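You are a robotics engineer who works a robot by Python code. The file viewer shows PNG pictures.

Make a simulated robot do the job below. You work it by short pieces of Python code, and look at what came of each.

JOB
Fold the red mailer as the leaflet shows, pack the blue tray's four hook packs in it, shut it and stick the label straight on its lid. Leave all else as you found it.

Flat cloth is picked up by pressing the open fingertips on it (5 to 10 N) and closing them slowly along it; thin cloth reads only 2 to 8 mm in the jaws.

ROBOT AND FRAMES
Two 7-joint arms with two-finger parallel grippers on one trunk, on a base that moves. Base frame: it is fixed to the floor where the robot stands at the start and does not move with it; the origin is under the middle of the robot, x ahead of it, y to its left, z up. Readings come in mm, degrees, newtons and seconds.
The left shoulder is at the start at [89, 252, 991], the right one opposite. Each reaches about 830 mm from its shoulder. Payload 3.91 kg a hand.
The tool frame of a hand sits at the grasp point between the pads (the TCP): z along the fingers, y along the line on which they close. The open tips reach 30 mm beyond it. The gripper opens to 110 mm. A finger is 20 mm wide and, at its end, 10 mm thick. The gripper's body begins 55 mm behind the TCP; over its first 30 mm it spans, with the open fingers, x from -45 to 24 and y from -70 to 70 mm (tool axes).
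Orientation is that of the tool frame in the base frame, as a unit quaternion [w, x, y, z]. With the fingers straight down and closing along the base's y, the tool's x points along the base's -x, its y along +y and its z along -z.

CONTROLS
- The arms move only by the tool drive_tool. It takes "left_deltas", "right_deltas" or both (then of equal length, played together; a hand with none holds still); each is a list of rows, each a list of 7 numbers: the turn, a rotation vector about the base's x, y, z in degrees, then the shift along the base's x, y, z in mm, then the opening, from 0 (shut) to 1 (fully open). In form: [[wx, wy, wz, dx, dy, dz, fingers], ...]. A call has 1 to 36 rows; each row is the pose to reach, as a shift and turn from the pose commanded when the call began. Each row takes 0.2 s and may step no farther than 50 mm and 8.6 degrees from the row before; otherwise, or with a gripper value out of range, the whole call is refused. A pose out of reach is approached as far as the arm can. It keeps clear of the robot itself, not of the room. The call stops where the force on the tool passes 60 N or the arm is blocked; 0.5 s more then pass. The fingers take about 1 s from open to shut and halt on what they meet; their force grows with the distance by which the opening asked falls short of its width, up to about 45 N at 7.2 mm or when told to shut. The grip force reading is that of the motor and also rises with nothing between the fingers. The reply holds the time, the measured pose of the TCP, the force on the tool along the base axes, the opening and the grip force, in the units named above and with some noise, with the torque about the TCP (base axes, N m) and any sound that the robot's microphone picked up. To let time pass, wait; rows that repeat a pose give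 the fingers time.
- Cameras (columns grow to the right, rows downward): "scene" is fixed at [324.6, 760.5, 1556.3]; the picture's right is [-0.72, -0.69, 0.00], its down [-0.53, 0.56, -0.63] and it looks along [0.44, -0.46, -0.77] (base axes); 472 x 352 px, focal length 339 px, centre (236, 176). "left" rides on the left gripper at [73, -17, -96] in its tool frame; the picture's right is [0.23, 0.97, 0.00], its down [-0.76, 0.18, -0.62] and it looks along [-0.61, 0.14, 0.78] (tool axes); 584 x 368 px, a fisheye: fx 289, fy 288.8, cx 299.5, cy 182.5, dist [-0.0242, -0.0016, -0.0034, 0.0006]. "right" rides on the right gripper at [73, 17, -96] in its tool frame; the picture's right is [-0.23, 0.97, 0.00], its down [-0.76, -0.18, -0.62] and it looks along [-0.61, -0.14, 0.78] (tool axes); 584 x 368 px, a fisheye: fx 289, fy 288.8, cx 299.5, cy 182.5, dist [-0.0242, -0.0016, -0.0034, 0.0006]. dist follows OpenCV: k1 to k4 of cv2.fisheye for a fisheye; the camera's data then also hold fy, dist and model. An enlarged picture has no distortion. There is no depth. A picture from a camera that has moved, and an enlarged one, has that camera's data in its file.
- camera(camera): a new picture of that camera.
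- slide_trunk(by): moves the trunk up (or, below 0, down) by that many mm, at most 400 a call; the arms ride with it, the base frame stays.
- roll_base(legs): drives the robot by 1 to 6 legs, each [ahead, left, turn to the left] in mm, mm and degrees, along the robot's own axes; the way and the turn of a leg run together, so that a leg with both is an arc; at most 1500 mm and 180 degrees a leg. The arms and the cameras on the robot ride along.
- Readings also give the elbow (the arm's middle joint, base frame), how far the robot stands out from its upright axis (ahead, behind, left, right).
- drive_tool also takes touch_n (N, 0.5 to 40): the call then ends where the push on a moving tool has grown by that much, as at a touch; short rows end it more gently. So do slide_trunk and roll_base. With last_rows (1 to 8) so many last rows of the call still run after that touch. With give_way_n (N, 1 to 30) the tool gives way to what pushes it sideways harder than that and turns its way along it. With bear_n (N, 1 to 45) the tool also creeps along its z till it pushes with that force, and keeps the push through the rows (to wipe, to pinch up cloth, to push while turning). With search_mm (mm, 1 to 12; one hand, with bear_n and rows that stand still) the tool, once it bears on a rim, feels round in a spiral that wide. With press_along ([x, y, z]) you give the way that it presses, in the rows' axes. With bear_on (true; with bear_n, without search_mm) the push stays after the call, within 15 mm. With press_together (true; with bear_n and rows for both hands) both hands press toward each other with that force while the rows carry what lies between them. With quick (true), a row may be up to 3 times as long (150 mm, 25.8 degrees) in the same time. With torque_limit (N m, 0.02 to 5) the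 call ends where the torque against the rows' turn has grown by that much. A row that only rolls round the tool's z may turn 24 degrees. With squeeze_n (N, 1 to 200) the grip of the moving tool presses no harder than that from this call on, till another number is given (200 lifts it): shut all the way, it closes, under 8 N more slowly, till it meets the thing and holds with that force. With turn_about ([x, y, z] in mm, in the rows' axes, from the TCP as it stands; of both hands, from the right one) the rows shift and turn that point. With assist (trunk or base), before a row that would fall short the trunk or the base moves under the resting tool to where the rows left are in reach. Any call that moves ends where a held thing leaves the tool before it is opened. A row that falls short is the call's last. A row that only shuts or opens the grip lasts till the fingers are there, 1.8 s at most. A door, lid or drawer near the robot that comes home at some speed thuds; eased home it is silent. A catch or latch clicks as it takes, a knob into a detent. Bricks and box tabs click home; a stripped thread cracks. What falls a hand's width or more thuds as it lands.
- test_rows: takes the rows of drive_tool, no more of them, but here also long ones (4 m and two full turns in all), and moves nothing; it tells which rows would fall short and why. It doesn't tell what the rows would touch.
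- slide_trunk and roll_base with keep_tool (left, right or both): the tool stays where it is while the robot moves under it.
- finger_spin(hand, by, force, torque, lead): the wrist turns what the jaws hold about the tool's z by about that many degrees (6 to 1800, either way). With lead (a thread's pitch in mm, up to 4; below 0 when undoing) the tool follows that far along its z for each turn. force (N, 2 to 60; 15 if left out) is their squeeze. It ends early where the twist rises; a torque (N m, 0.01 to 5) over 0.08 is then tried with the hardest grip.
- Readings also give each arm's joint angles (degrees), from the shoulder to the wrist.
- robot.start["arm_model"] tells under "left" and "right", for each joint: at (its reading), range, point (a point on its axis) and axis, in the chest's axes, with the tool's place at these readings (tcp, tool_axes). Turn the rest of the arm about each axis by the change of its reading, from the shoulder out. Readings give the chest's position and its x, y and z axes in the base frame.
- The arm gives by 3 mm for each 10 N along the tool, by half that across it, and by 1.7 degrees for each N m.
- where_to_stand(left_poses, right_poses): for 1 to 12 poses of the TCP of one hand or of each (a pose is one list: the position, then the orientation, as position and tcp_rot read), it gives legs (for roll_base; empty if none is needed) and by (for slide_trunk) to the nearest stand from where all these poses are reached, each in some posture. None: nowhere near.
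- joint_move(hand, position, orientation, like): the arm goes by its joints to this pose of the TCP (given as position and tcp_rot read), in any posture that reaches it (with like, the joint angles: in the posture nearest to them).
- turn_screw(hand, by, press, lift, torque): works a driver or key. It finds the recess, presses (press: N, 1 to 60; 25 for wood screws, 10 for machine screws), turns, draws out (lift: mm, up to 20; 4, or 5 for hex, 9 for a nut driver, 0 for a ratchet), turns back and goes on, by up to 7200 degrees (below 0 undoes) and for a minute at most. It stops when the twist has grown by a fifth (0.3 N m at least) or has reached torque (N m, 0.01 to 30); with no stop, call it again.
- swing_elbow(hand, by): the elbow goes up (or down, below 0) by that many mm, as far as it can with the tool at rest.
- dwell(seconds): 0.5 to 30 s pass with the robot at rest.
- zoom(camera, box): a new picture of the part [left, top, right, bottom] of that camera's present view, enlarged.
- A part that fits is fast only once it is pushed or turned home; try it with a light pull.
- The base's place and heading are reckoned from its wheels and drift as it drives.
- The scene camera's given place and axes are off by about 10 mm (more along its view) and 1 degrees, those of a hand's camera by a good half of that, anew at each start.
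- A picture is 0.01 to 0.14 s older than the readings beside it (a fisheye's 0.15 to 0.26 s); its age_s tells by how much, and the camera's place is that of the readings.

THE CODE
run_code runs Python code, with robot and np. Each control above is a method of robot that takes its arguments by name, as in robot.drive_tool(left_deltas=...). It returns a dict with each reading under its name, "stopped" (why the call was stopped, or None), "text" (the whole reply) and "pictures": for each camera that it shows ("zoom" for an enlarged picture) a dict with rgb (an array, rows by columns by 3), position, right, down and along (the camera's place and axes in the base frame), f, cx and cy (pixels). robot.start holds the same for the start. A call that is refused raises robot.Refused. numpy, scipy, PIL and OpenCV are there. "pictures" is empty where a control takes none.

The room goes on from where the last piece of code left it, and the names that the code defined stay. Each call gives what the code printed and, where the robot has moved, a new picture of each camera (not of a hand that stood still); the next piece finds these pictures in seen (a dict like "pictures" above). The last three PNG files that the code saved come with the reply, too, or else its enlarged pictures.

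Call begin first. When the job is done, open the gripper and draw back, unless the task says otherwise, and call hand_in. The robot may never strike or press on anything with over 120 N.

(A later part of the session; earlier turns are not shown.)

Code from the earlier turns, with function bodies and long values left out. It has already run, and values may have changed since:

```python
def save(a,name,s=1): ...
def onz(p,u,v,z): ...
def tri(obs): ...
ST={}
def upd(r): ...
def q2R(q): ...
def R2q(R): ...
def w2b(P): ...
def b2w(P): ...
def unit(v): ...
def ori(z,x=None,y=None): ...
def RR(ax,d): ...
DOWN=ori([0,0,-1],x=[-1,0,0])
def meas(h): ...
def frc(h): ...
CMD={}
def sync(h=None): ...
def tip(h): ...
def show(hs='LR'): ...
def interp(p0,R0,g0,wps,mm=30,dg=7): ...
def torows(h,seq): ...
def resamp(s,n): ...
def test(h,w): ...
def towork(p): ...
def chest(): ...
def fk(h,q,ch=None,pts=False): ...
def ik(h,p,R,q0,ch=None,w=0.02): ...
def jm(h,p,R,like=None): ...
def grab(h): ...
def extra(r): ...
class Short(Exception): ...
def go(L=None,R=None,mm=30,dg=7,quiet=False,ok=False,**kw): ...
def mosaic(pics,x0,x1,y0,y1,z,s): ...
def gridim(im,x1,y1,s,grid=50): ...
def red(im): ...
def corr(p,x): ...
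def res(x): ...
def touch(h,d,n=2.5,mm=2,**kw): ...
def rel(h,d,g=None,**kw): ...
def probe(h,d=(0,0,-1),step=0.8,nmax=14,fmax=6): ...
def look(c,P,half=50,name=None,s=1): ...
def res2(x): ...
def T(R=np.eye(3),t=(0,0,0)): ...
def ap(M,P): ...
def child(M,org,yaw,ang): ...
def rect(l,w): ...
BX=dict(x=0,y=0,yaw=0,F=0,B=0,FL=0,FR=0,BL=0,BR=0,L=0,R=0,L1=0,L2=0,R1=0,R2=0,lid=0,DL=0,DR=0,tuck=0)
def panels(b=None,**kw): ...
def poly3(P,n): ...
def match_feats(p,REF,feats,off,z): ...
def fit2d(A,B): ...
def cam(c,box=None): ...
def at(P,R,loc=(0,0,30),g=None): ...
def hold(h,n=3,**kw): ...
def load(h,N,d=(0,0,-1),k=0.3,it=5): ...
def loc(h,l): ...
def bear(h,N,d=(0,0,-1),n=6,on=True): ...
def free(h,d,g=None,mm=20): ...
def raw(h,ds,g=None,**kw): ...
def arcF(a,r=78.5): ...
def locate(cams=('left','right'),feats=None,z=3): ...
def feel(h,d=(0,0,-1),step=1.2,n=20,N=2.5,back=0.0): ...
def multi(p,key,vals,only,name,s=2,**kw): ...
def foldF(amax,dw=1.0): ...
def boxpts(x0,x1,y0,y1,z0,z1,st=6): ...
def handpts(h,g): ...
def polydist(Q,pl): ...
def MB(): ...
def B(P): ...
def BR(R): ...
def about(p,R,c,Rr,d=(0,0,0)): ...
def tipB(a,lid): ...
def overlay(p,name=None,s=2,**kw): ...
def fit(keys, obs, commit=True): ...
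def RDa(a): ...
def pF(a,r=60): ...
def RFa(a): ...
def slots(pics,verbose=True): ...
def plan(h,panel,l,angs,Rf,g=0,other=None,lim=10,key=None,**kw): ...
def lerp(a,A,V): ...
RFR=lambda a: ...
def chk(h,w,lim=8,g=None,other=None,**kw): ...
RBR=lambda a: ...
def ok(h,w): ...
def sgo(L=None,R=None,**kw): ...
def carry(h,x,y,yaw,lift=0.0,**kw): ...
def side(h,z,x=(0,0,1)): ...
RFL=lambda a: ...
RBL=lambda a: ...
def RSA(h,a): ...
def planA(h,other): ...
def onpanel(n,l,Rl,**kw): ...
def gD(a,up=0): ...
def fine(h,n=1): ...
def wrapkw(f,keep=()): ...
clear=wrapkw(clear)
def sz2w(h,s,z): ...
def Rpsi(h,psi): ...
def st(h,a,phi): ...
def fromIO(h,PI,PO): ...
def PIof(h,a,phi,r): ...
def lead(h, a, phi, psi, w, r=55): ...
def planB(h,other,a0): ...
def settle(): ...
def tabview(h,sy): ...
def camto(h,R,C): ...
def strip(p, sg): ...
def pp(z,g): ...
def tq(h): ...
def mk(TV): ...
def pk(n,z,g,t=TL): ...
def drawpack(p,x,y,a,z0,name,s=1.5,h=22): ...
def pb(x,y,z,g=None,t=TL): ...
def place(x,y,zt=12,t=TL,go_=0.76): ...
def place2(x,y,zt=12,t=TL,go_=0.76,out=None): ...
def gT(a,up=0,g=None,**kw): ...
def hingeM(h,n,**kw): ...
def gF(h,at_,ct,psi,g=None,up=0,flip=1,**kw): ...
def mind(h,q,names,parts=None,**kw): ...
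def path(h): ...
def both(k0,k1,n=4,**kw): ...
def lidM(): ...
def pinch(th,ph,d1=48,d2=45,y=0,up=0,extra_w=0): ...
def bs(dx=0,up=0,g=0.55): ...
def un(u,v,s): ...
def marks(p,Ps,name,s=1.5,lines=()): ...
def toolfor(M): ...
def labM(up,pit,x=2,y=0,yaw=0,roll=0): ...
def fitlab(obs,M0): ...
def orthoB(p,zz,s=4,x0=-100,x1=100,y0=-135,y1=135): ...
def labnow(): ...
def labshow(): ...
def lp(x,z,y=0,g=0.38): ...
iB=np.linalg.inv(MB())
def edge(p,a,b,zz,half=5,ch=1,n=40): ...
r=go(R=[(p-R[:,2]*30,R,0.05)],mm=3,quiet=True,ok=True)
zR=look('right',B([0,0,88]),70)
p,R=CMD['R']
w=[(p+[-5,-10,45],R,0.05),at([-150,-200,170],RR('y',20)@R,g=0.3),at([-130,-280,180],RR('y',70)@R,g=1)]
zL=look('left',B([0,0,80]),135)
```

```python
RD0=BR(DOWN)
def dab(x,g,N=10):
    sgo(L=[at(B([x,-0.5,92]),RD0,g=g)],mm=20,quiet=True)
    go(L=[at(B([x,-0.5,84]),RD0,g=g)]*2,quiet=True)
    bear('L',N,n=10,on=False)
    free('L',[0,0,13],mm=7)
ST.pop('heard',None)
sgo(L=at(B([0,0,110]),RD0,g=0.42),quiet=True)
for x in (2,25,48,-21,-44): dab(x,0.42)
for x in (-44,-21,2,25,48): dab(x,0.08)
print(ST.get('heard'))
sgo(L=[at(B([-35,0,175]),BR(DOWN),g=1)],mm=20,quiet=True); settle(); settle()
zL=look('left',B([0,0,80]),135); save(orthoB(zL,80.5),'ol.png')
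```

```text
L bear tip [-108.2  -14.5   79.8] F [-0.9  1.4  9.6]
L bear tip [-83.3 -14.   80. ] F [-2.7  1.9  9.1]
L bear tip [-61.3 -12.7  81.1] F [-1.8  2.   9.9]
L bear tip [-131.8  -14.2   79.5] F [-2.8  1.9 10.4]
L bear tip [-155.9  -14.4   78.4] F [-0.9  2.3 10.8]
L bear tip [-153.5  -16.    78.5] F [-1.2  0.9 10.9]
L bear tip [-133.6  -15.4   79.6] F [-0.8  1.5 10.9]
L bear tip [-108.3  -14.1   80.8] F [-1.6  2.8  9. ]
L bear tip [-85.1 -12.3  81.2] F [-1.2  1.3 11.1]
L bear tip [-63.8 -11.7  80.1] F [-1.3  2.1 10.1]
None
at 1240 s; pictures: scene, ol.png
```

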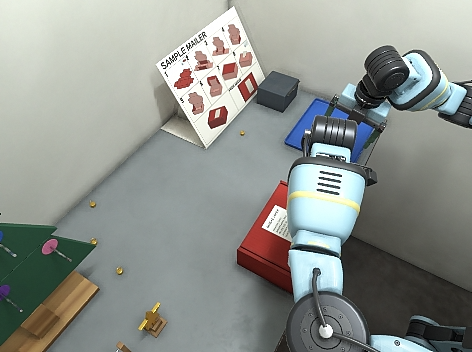

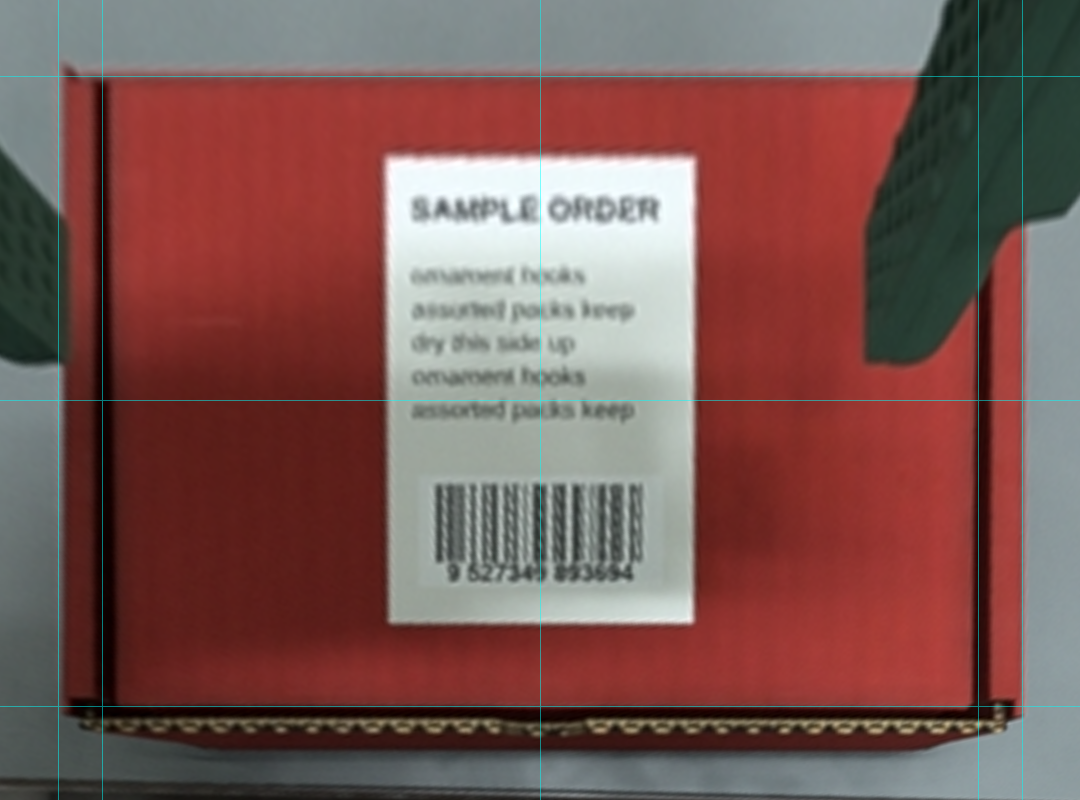

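```python
sgo(L=at(B([0,0,110]),RD0,g=0.3),quiet=True)
for x in (40,2,-36): dab(x,0.3,17)
sgo(L=[at(B([-35,0,175]),BR(DOWN),g=1),at([-170,260,170],DOWN,g=1)],mm=25,quiet=True); settle(); settle()
A0=look('right',B([-60,-110,80]),25); A1=look('left',B([-60,100,80]),30); t0=ST['time']
upd(robot.dwell(seconds=30)); upd(robot.dwell(seconds=30))
B0=look('right',B([-60,-110,80]),25); B1=look('left',B([-60,100,80]),30)
save(np.vstack([np.hstack([A0['rgb'],B0['rgb']]),np.hstack([A1['rgb'],B1['rgb']])]),'creep.png',1)
print(t0,ST['time'],ST.get('heard'))
s0=robot.start['pictures']['scene']['rgb']; s1=cam('scene')['rgb']; save(np.hstack([s0,s1]),'cmp.png',1.7)
```

```text
L bear tip [-70.5 -14.9  80.8] F [-1.9  2.3 18.6]
L bear tip [-108.7  -14.3   79.6] F [-2.7  2.8 18.8]
L bear tip [-146.4  -12.9   78.8] F [-2.2  2.9 18.2]
1259.6 1319.6 None
at 1320 s; pictures: scene, left, creep.png, cmp.png
```

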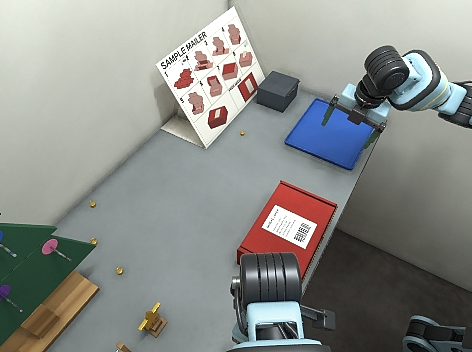

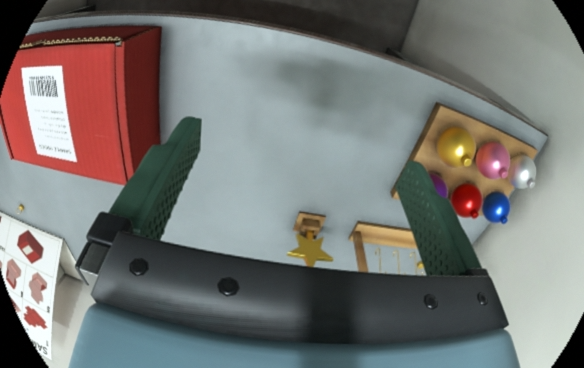

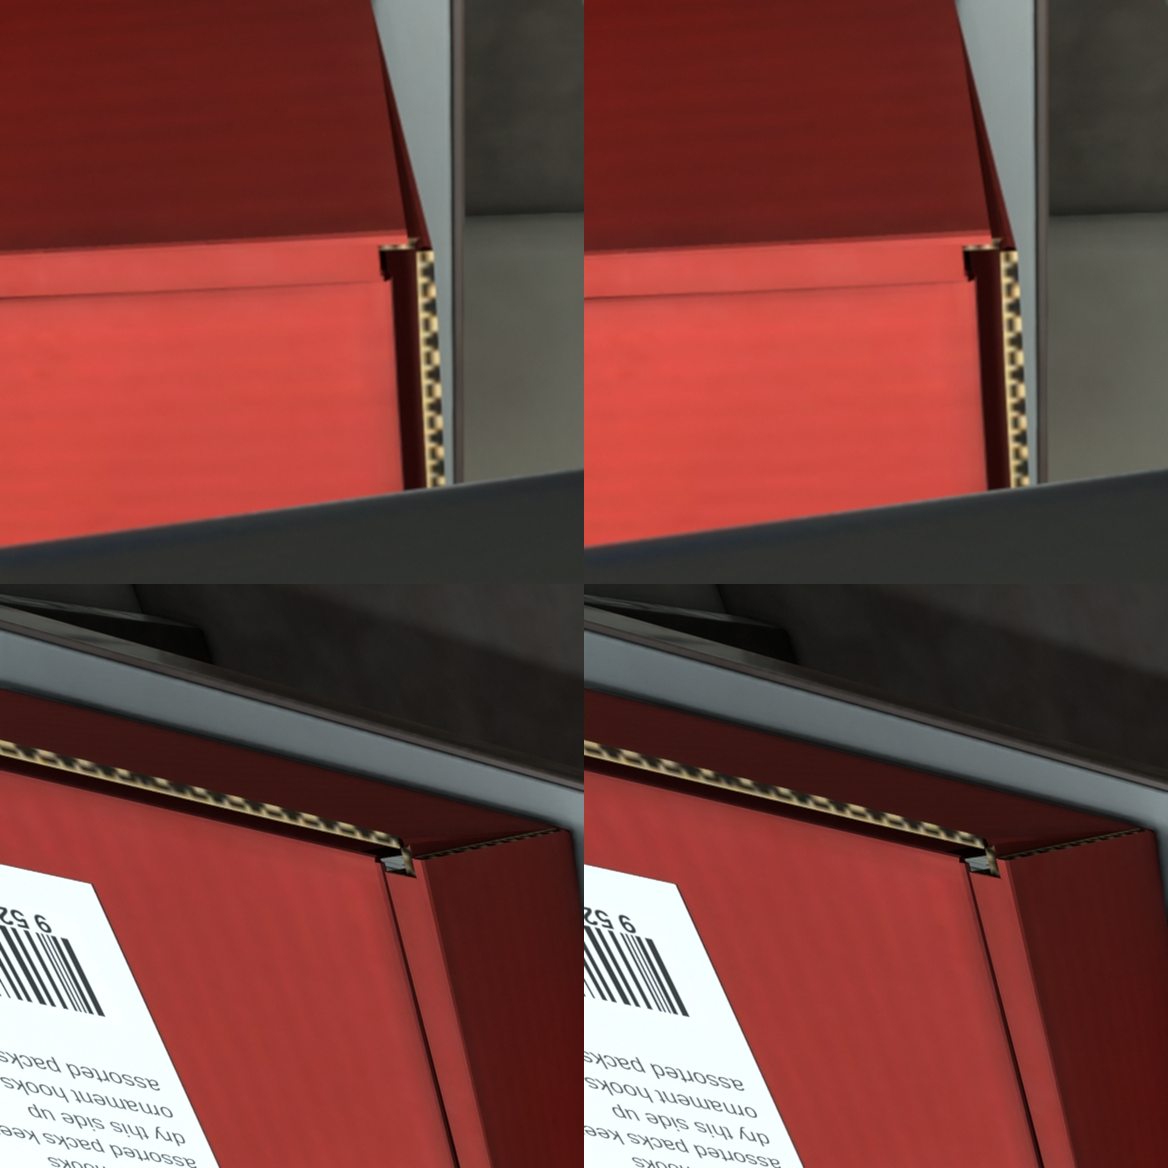

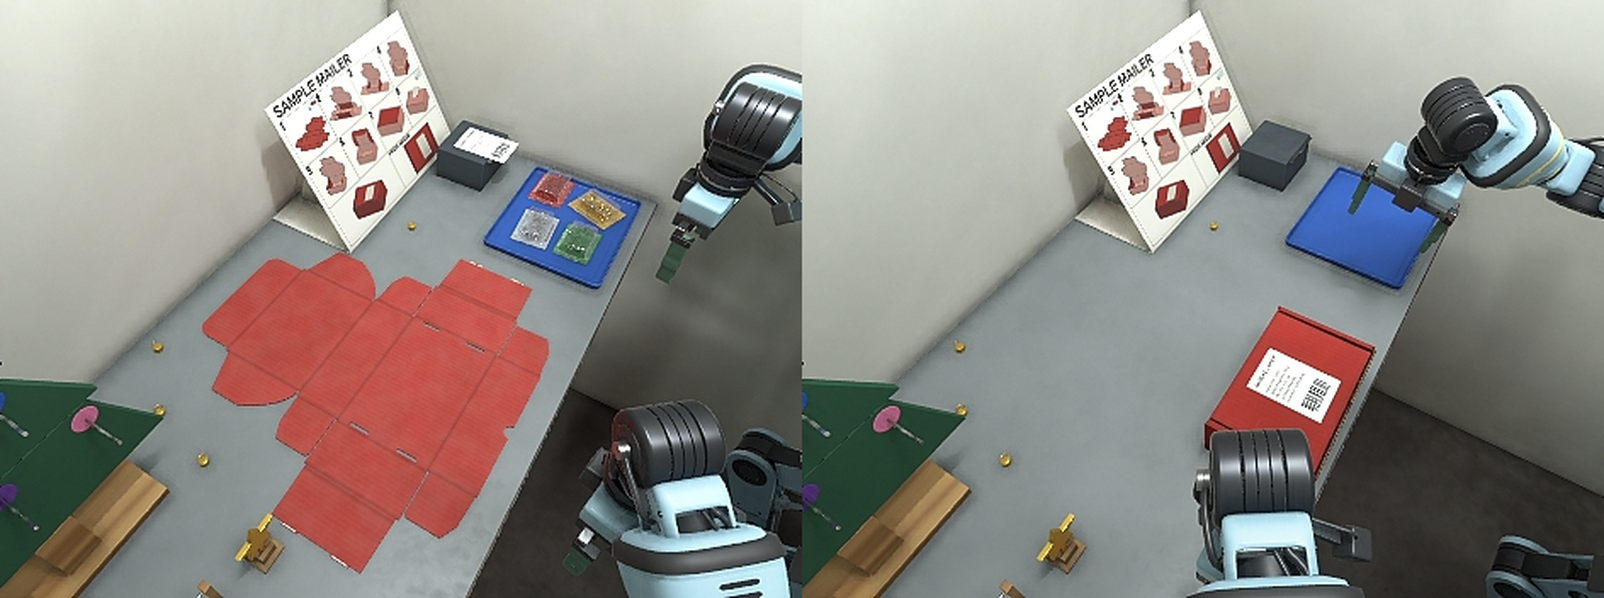

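```python
ps=cam('scene')
P0=np.array([onz(ps,*un(u,v,1.7),3) for u,v in((431,326),(476,346),(358,428),(406,455))]); print(P0,P0.mean(0),BX['x'],BX['y'])
RQ=BR(RR('y',-20)@DOWN)
def pushp(x,z=22,y=0): return at(B([x,y,z]),RQ,g=1)
print(clear('L',*pushp(-91),lim=12)); test('L',[at(B([-110,0,130]),RQ),pushp(-110),pushp(-91),pushp(0)])
```

```text
[[  44.3 -112.1    3. ]
 [ -41.1 -114.7    3. ]
 [  44.2  113.8    3. ]
 [ -40.4  113.3    3. ]] [1.8 0.1 3. ] -111.03579813691151 -13.57751860541145
['f+/F 0', 'f+/tuck 4', 'f-/F 0', 'f-/tuck 4']
every row is in reach
at 1320 s; pictures: scene
```

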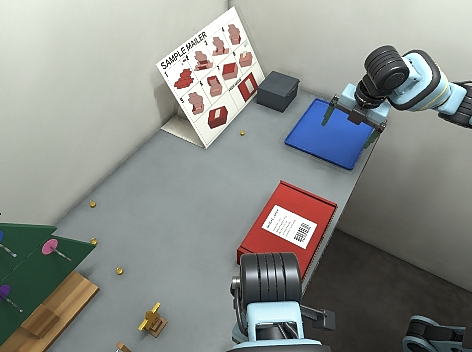

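```python
w=[at(B([-115,60,150]),RQ,g=1),at(B([-112,0,110]),RQ),pushp(-104)]
print(chk('L',w,lim=8)); sgo(L=w,mm=20,quiet=True)
for x in (-85,-40,14):
    r=go(L=pushp(x),mm=5,quiet=True,touch_n=7); print(x,frc('L'),r['stopped'])
    if r['stopped']: break
p,R=CMD['L']; go(L=[(p+[-20,0,5],R),(p+[-30,0,130],R)],mm=15,quiet=True)
BX['x']+=105; BX['y']+=105*np.sin(np.radians(BX['yaw']))
sgo(L=[at(B([-45,0,180]),BR(DOWN),g=1)],mm=20,quiet=True); settle(); settle()
zL=look('left',B([0,0,80]),135); save(orthoB(zL,80.5),'ol.png'); print(ST.get('heard'))
```

```text
0
-85 [-0.5 -0.2  0.6] None
-40 [-1.1 -1.4  0.2] None
14 [-1.1  0.5  0.2] None
None
at 1335 s; pictures: scene, left, ol.png
```

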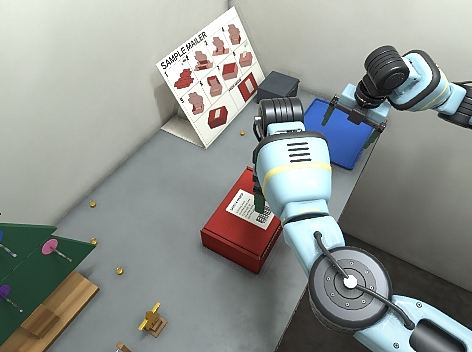

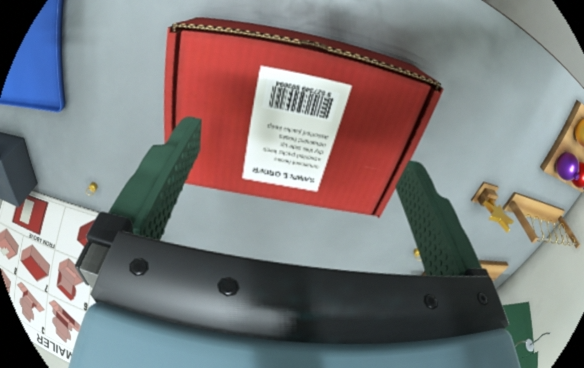

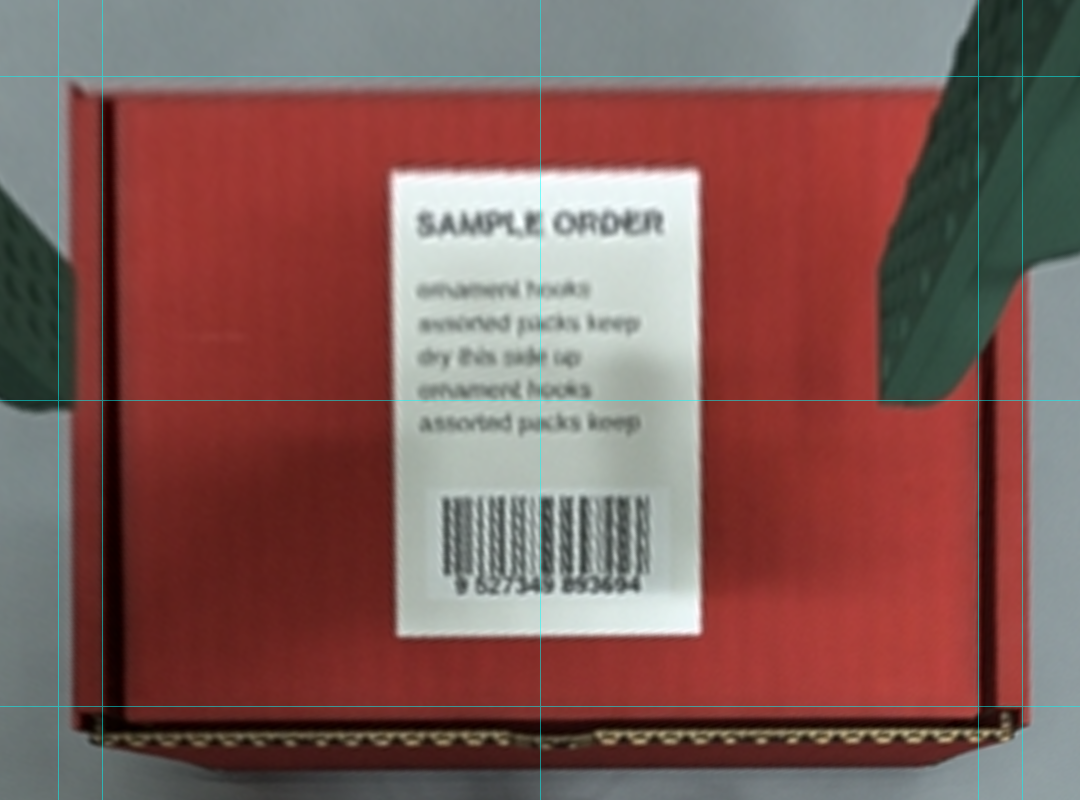

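```python
print('label L',edge(zL,(-50,36.4),(50,36.4),80.5),'R',edge(zL,(-50,-40),(50,-40),80.5))
print('lid   L',edge(zL,(-65,105),(65,105),80.5,half=2,ch=0),'R',edge(zL,(-65,-109.5),(-10,-109.5),80.5,half=2,ch=0))
print('label far',edge(zL,(57.5,-34),(57.5,30),81.5),'near',edge(zL,(-58.7,-34),(-58.7,30),79.5))
print('lid back',edge(zL,(77,-90),(77,95),81.5),'front',edge(zL,(-79.5,-95),(-79.5,95),79,half=2,ch=0))
sgo(L=[at([-210,290,200],DOWN,g=1)],R=[at([-190,-300,210],RR('z',45)@RR('y',-15)@DOWN,g=1)],mm=25)
upd(robot.dwell(seconds=5))
z=cam('scene',[170,140,340,290]); save(z['rgb'],'final.png',2)
```

```text
label L (0.68, array([-0. , 36.6]), 40) R (0.2, array([ -0. , -39.9]), 40)
lid   L (1.18, array([ -0. , 105.2]), 40) R (-0.15, array([ -37.5, -109.7]), 40)
label far (0.24, array([56.5, -2. ]), 40) near (0.42, array([-58.5,  -2. ]), 40)
lid back (0.29, array([76.8,  0.9]), 38) front (0.26, array([-79.4,  -0. ]), 40)
L tcp [-210.   289.3  230.3] tip [-210.   289.4  200.3] z [-0.0, 0.0, -1.0] x [-1.0, -0.01, 0.0] F [-0.3  0.7 -0.3] w 109.9 gf 0.1 err [ 0.  -0.7  0.3] 
   J [102.8, 58.8, -68.6, 117.9, 89.1, -102.4, 57.9] elb [-398.2  525.7  353.6]
R tcp [-193.8 -305.3  238. ] tip [-188.2 -299.8  209.1] z [0.19, 0.18, -0.96] x [-0.68, -0.68, -0.26] F [ 0.1 -1.   0.8] w 110.1 gf 0.0 err [ 1.7  0.2 -1. ] 
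   J [78.3, 62.9, -38.2, 120.3, 83.1, -98.0, 3.8] elb [-438.9 -535.1  305. ]
at 1343 s; pictures: scene, right, left, final.png
```

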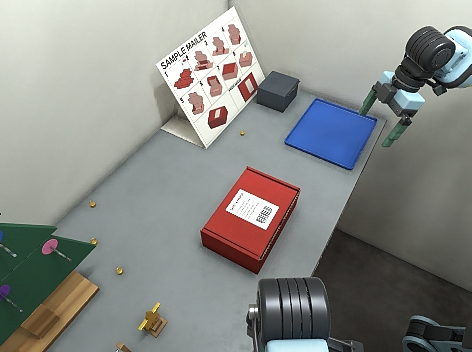

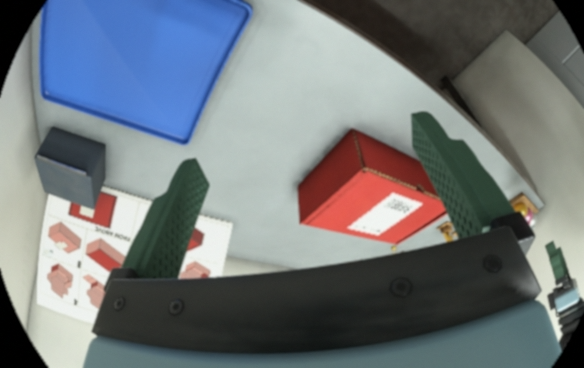

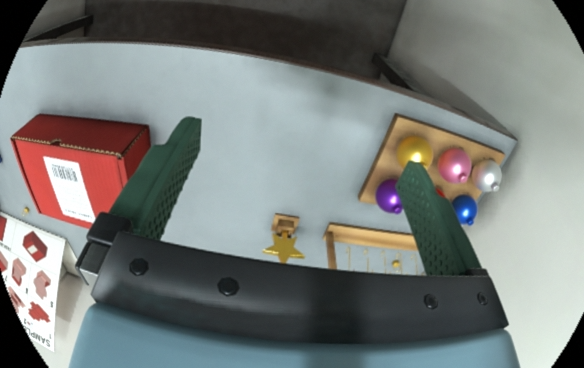

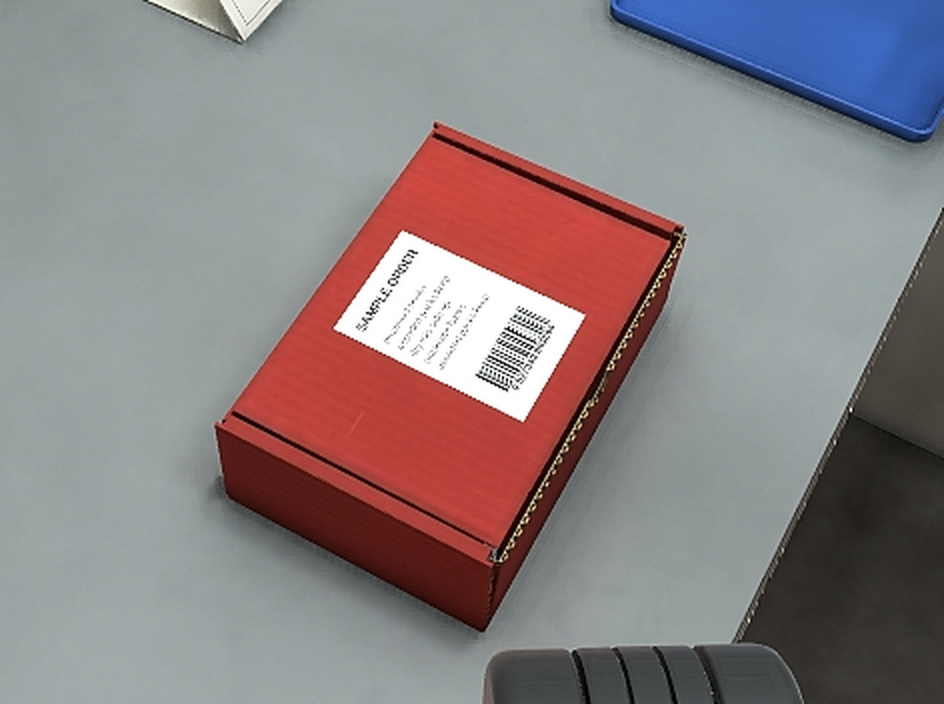

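Request:
hand_in()

```text
Handed in.
```

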